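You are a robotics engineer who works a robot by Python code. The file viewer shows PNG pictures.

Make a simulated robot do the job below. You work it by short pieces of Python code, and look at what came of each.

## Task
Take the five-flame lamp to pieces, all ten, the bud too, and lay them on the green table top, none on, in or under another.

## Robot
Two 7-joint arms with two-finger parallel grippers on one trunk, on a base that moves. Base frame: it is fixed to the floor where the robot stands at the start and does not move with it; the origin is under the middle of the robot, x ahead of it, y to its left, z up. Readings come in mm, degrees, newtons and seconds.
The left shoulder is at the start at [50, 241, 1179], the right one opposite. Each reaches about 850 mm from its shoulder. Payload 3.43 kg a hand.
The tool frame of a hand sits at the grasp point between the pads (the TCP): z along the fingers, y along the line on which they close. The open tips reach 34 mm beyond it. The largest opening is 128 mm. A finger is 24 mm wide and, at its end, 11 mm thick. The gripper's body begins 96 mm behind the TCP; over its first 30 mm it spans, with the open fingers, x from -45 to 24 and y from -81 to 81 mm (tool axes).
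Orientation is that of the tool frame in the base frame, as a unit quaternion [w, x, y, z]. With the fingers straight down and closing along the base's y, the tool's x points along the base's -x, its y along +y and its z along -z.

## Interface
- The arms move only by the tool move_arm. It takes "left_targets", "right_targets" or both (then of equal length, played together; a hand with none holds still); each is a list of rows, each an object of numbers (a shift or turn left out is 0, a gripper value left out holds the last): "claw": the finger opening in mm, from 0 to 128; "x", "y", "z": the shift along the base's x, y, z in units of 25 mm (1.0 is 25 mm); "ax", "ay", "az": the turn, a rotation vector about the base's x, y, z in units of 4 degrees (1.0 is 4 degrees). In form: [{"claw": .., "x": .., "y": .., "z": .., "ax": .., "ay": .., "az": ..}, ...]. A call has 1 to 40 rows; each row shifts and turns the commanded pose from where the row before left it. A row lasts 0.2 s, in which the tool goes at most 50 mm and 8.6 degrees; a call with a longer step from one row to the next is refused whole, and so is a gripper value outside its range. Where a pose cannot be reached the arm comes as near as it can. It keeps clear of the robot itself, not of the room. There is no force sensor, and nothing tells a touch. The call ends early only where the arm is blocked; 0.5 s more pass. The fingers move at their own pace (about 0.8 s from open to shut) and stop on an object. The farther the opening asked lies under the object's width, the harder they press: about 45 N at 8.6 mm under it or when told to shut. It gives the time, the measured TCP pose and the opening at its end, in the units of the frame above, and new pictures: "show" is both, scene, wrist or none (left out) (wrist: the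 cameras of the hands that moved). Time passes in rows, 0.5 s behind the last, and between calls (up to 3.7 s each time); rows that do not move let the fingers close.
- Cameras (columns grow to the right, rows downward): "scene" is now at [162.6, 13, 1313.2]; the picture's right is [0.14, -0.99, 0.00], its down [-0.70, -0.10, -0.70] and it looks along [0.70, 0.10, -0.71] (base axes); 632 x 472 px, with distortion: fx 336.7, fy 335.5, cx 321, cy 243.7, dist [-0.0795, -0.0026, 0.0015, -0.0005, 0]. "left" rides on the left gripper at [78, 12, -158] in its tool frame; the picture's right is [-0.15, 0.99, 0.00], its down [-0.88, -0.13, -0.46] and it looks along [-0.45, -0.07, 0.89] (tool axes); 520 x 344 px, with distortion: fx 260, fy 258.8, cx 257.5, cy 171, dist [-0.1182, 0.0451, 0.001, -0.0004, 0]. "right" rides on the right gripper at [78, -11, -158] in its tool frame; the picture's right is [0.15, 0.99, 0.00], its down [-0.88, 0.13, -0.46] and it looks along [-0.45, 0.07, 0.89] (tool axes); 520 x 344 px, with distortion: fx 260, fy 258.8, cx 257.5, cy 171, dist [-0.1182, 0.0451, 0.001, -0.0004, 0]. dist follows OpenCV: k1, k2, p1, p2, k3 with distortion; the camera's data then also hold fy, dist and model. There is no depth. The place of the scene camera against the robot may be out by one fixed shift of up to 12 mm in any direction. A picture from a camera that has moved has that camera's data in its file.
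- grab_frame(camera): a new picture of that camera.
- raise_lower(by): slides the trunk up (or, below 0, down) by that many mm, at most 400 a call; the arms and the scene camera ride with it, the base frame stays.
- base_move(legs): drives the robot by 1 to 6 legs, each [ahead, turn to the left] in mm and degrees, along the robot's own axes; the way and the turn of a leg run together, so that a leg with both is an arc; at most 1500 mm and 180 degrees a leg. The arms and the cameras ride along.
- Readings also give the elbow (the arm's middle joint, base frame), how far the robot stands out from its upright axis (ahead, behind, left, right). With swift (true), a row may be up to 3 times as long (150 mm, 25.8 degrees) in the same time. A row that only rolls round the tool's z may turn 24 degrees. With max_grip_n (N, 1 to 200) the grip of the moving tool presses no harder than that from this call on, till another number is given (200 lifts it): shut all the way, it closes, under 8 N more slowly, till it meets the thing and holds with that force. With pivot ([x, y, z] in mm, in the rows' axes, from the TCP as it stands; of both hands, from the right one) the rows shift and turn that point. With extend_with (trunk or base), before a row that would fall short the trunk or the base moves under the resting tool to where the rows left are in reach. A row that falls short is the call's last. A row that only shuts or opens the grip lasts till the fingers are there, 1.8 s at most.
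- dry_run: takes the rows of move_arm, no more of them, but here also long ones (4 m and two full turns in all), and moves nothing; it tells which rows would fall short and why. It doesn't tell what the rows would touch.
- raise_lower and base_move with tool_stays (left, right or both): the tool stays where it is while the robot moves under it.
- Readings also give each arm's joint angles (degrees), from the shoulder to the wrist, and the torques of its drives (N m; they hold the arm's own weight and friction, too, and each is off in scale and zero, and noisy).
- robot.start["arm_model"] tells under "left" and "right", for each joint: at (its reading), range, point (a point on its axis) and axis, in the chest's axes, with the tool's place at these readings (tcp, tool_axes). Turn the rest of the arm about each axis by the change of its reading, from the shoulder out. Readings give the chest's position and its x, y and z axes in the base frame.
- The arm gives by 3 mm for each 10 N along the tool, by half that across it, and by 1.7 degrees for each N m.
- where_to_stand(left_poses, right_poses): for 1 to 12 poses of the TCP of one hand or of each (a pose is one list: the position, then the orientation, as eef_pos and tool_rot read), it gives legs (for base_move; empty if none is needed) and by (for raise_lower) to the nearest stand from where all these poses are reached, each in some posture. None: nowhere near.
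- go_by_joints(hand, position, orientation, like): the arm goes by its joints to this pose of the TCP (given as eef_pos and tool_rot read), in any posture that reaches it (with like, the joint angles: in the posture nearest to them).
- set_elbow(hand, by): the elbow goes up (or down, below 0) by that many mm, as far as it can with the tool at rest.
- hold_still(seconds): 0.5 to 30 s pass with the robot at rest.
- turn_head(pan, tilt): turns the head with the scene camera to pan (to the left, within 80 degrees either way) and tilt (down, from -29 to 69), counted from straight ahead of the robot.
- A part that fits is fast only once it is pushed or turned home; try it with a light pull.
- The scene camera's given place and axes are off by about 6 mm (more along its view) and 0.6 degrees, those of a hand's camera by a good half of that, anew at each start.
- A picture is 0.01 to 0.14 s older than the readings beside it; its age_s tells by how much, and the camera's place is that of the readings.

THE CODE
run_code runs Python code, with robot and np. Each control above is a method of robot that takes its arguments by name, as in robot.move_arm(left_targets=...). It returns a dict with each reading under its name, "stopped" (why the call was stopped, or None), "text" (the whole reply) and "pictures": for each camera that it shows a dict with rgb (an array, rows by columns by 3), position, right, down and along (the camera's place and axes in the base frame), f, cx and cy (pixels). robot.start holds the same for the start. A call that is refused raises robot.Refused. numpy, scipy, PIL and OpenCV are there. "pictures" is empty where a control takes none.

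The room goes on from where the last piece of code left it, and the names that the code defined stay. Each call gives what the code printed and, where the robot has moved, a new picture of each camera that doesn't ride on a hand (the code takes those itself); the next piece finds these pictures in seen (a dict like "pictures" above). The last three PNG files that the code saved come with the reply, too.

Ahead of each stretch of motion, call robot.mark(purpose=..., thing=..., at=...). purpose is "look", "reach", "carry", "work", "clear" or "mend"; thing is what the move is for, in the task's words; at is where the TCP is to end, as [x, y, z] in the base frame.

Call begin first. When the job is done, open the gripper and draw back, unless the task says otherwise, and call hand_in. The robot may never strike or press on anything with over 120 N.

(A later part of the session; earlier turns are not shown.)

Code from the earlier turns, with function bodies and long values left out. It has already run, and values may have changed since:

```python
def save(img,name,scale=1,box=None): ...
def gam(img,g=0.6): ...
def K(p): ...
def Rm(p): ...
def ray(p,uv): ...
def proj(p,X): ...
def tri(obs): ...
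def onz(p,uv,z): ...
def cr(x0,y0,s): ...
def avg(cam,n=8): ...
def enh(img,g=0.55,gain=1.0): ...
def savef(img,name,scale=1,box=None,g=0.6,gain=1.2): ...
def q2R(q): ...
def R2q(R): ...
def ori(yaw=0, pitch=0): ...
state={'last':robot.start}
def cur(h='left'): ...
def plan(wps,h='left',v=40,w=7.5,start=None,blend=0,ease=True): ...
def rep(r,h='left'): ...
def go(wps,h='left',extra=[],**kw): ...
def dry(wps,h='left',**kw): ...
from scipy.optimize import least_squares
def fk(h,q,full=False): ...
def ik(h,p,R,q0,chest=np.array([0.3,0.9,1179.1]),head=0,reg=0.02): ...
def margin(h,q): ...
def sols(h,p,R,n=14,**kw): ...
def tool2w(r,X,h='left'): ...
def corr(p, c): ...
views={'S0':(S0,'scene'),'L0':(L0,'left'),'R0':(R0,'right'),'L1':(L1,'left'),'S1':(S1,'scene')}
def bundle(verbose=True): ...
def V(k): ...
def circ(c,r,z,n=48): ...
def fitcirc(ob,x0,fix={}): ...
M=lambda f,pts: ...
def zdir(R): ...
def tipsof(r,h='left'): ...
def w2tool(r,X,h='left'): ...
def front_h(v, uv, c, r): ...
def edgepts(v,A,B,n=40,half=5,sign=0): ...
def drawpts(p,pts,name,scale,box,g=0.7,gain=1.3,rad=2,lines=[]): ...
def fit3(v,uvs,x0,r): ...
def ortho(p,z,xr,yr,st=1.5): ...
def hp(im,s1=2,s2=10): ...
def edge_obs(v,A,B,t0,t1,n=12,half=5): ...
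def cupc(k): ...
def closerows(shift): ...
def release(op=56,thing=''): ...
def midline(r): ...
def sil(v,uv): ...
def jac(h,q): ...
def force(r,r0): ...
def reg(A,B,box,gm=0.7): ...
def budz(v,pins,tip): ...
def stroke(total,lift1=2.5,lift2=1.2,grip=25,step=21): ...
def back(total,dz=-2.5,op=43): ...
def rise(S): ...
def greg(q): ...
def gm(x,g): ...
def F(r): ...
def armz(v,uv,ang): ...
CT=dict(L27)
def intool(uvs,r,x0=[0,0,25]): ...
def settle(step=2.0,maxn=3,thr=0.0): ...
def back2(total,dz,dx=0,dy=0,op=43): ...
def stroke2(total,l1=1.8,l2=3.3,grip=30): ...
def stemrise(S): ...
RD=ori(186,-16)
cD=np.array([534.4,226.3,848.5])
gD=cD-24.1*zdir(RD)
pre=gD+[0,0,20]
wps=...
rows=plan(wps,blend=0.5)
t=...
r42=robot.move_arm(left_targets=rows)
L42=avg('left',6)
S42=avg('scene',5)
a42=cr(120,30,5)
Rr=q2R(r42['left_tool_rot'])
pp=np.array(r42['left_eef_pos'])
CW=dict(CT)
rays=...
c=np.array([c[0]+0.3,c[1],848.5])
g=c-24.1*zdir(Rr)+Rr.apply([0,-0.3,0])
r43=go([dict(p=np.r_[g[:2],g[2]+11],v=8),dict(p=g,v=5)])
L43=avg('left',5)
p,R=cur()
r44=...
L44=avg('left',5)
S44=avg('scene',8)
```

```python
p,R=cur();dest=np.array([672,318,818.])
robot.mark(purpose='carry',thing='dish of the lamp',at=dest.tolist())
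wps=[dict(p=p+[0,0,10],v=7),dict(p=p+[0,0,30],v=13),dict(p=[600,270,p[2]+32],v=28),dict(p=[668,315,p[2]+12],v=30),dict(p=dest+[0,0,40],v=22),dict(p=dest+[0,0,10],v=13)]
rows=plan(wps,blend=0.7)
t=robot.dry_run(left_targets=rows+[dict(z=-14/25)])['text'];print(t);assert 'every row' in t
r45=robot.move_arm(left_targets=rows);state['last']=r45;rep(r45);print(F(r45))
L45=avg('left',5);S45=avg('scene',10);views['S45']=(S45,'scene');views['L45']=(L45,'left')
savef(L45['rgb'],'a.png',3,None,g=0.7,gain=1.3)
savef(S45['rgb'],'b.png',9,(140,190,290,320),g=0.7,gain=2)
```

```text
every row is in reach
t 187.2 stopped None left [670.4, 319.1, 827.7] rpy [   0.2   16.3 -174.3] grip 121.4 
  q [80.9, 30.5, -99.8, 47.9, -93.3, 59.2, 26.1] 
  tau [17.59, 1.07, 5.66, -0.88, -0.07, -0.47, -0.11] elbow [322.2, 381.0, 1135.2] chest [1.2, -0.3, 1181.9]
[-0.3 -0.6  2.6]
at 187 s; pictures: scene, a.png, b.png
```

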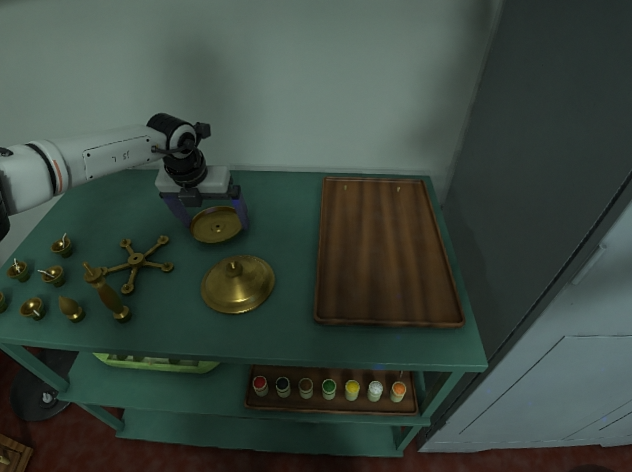

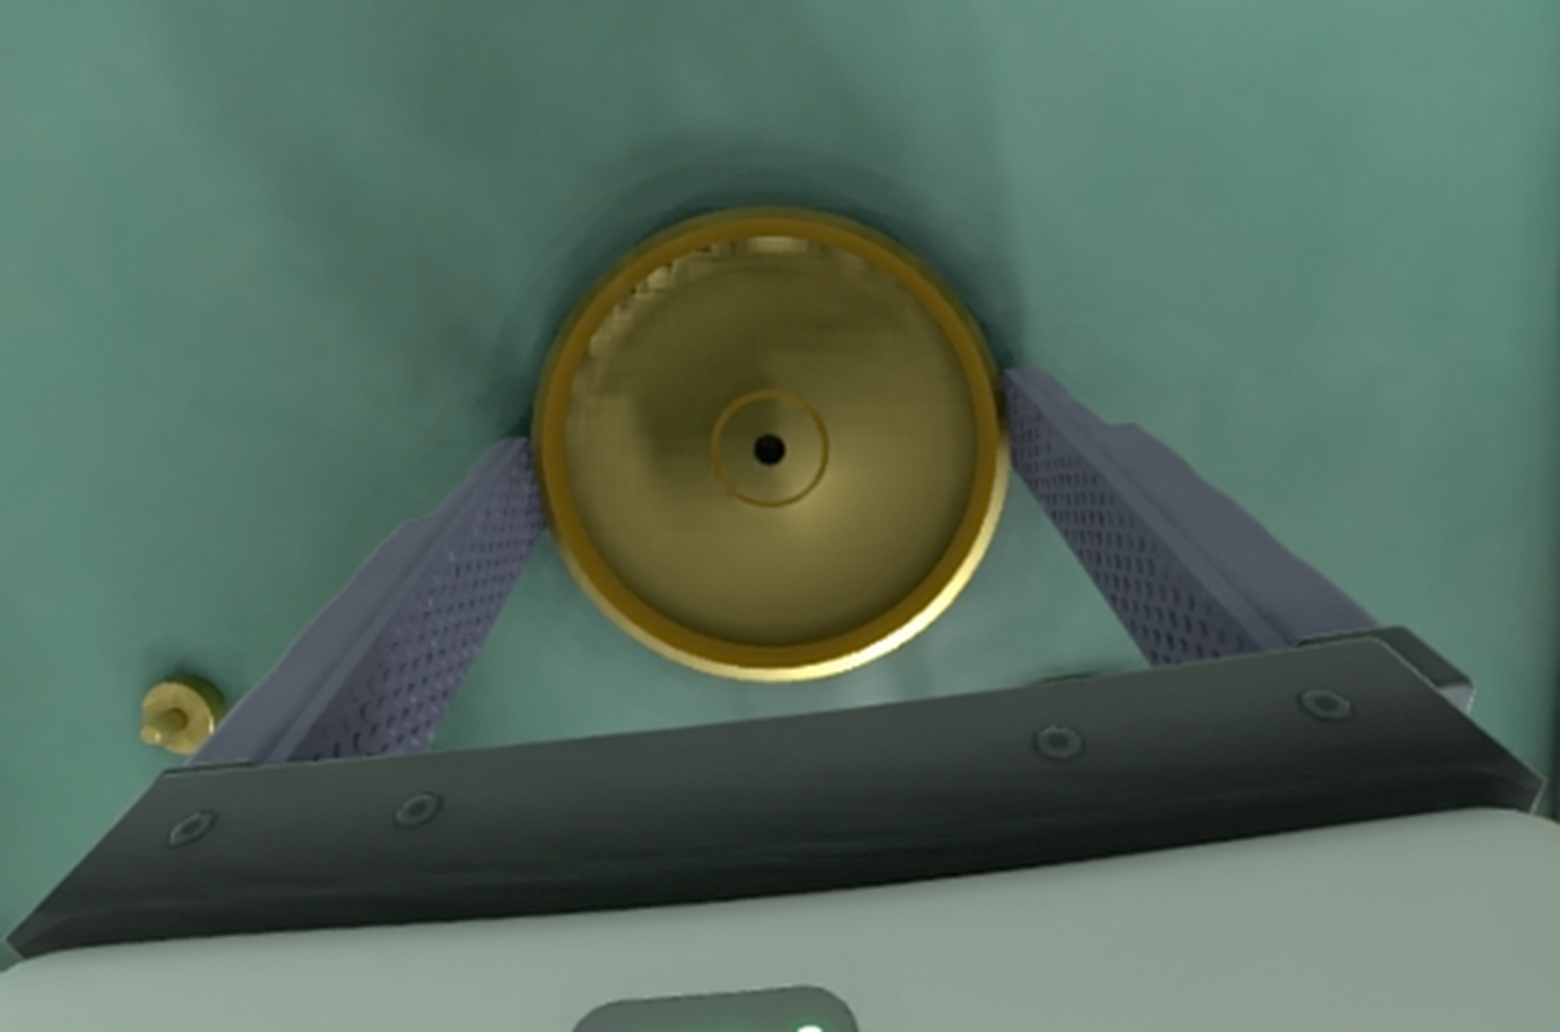

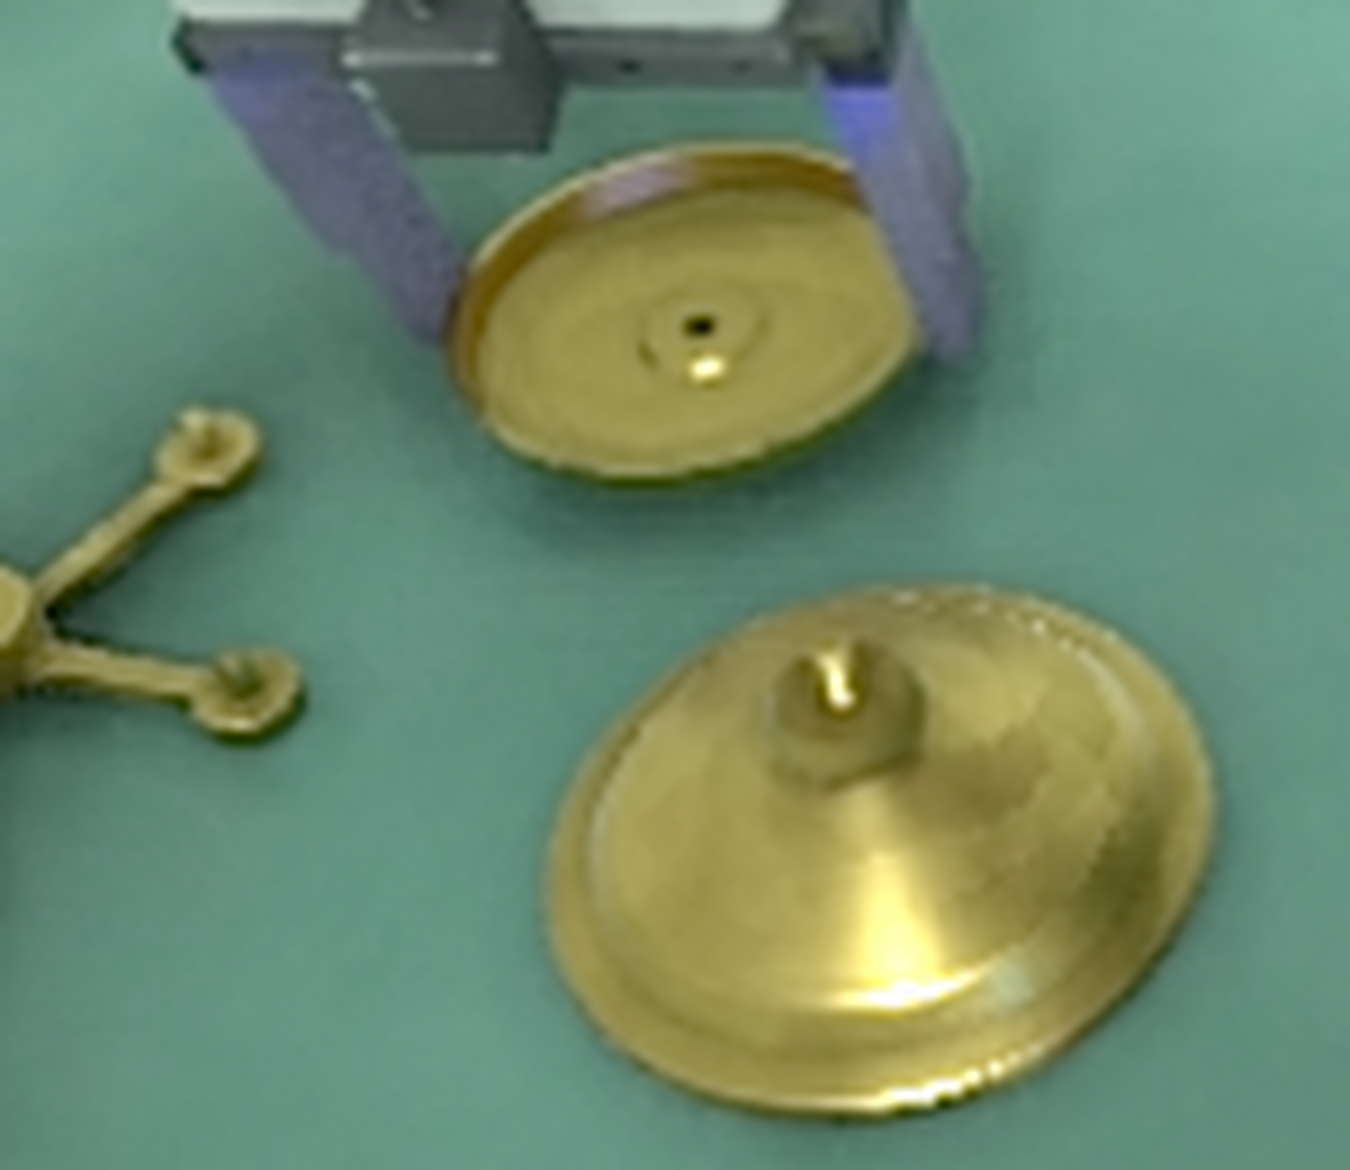

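```python
s45=cr(140,190,9);seat=sil('S45',s45(848,712));print(seat)
dz=(871.3-(seat[1]-780.))-827.7;print(dz)
dz=float(np.clip(dz,-11,-4))
r46=robot.move_arm(left_targets=[dict(z=dz*.6/25),dict(z=dz*.4/25)]);state['last']=r46;print(r46['left_eef_pos'],F(r46))
if F(r46)[2]>0.5: r46=settle(2.0,3,0.5)
L46=avg('left',4)
with np.printoptions(precision=2): print(reg(L45,L46,(230,125,285,175)))
```

```text
(0.3, 825.7)
-2.1000000000001364
[669.8, 320.4, 822.7] [-0.1 -0.4  2.4]
[669.7, 318.2, 821.3] [-0.2  0.   2. ]
[671.2, 318.2, 821.0] [ 1.  -0.5 -1.7]
(array([0.  , 0.25]), 0.97)
at 189 s; pictures: scene
```

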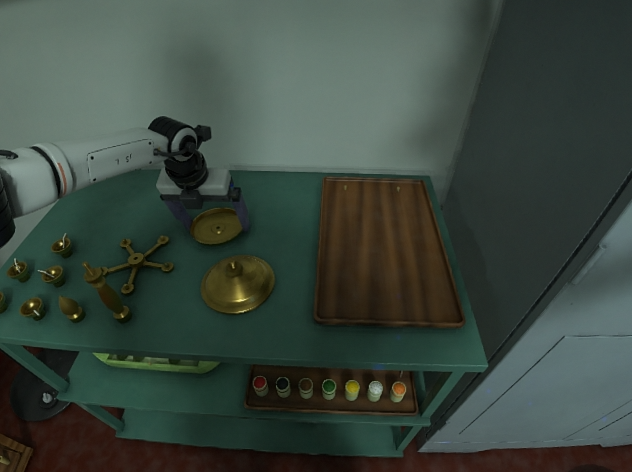

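```python
p,R=cur();fin=[490,420,1110]
wps=[dict(p=p+[0,0,20],v=9),dict(p=p+[-12,0,90],v=28),dict(p=[560,380,1060],R=ori(188,-12),v=42),dict(p=fin,R=ori(190,-8),v=32)]
rows=[dict(claw=128),dict()]+plan(wps,blend=0.6)
t=robot.dry_run(left_targets=rows)['text'];print(t);assert 'every row' in t
robot.mark(purpose='clear',thing='dish of the lamp',at=fin)
r47=robot.move_arm(left_targets=rows,max_grip_n=30);state['last']=r47;rep(r47);print(F(r47))
L47=avg('left',6);S47=avg('scene',8);views['S47']=(S47,'scene');views['L47']=(L47,'left')
savef(L47['rgb'],'a.png',3,None,g=0.7,gain=1.3)
savef(S47['rgb'],'b.png',5,(0,160,330,370),g=0.7,gain=2)
```

```text
every row is in reach
t 192.5 stopped None left [488.0, 421.1, 1109.4] rpy [   0.1    8.  -169.9] grip 128.1 
  q [116.1, 64.3, -95.4, 86.8, -83.8, 101.9, 32.7] 
  tau [10.39, -4.28, 5.86, -1.06, -0.01, -0.08, -0.05] elbow [189.1, 512.0, 1244.4] chest [0.2, -1.1, 1177.0]
[-0.4 -0.3 -0.8]
at 193 s; pictures: scene, a.png, b.png
```

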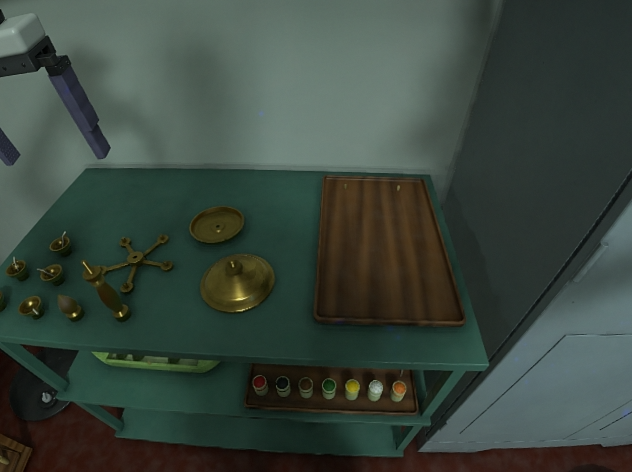

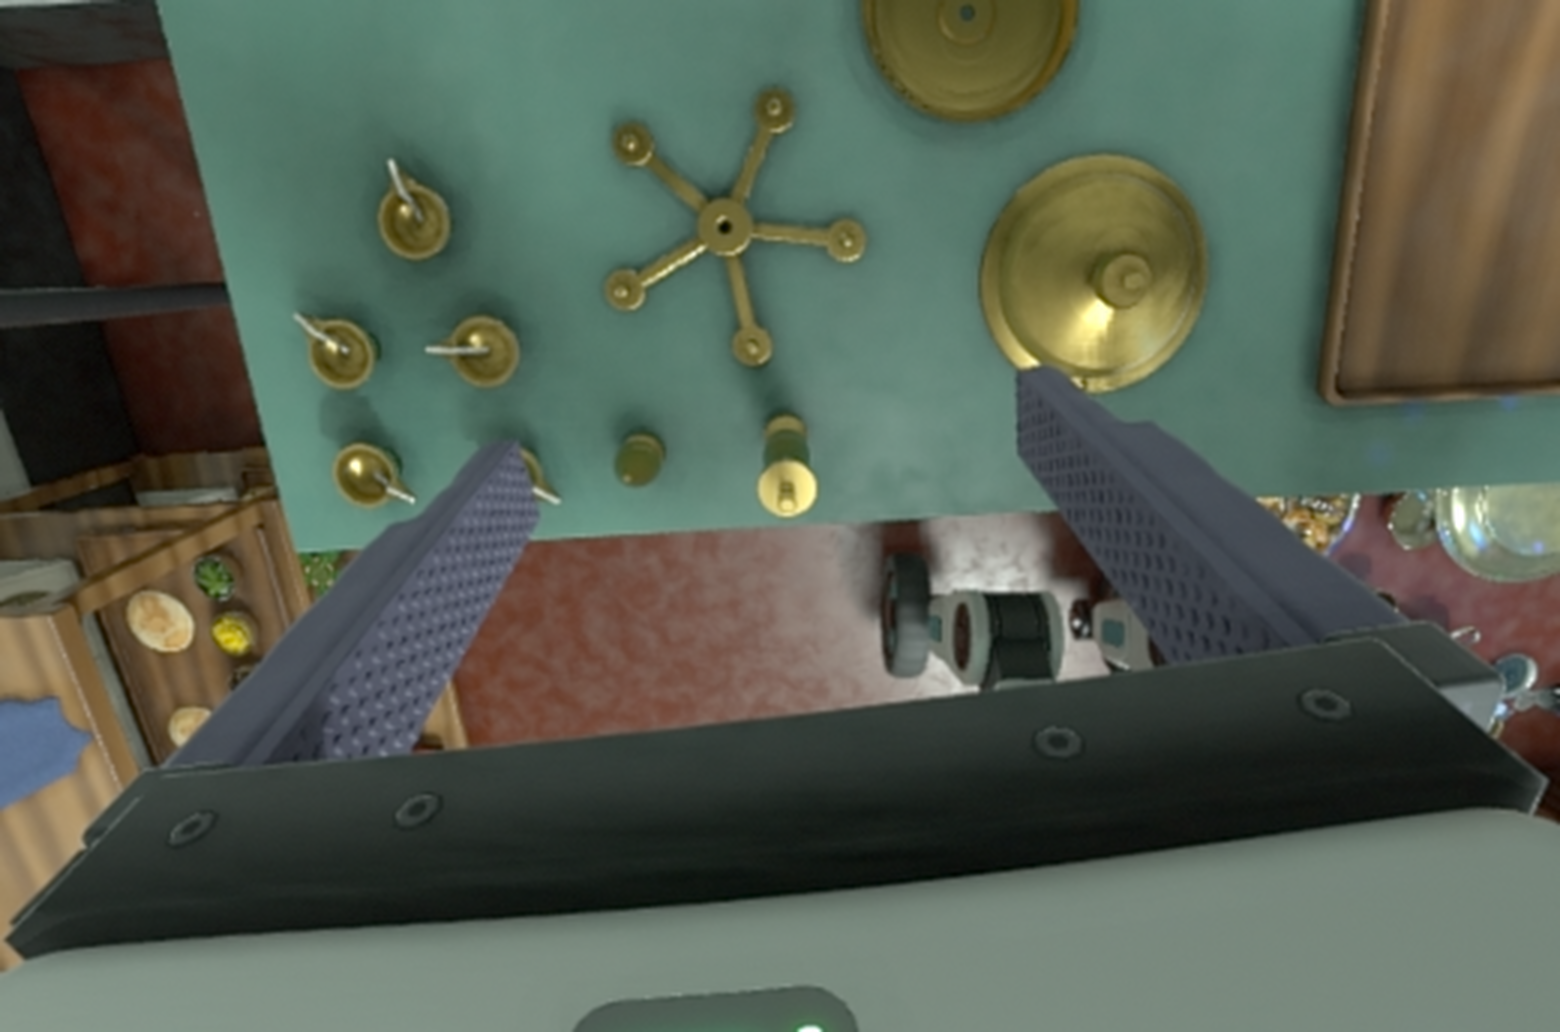

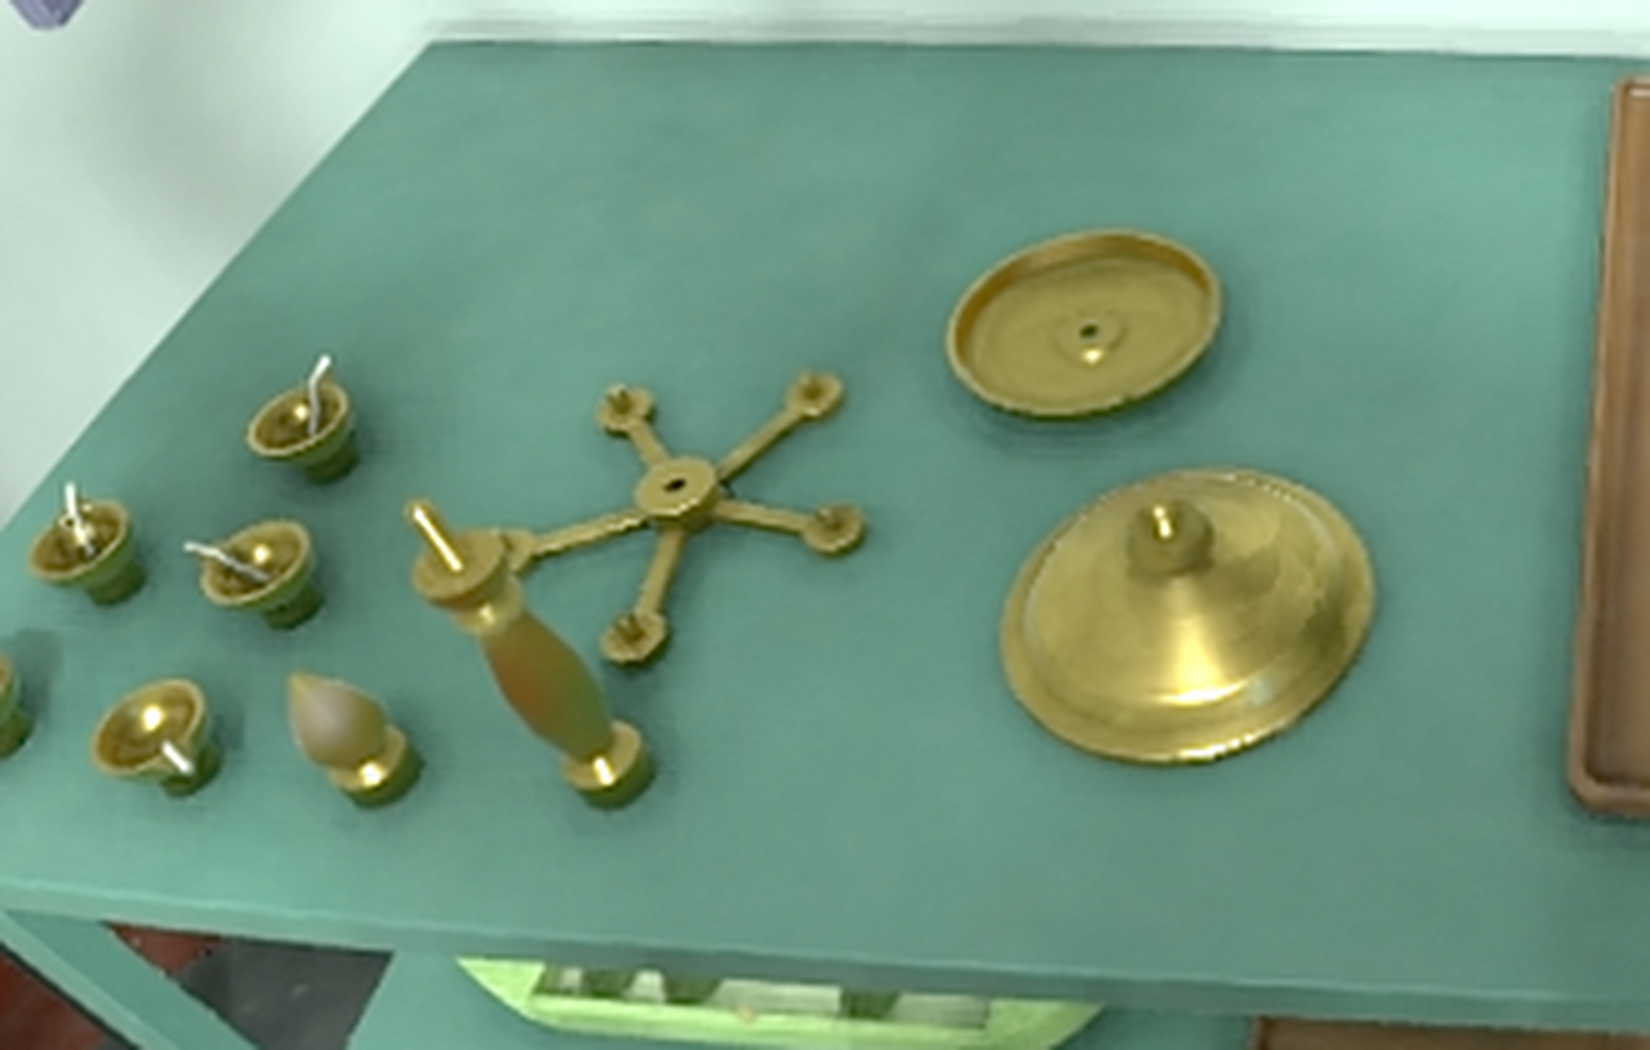

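Request:
hand_in()

```text
Handed in.
```

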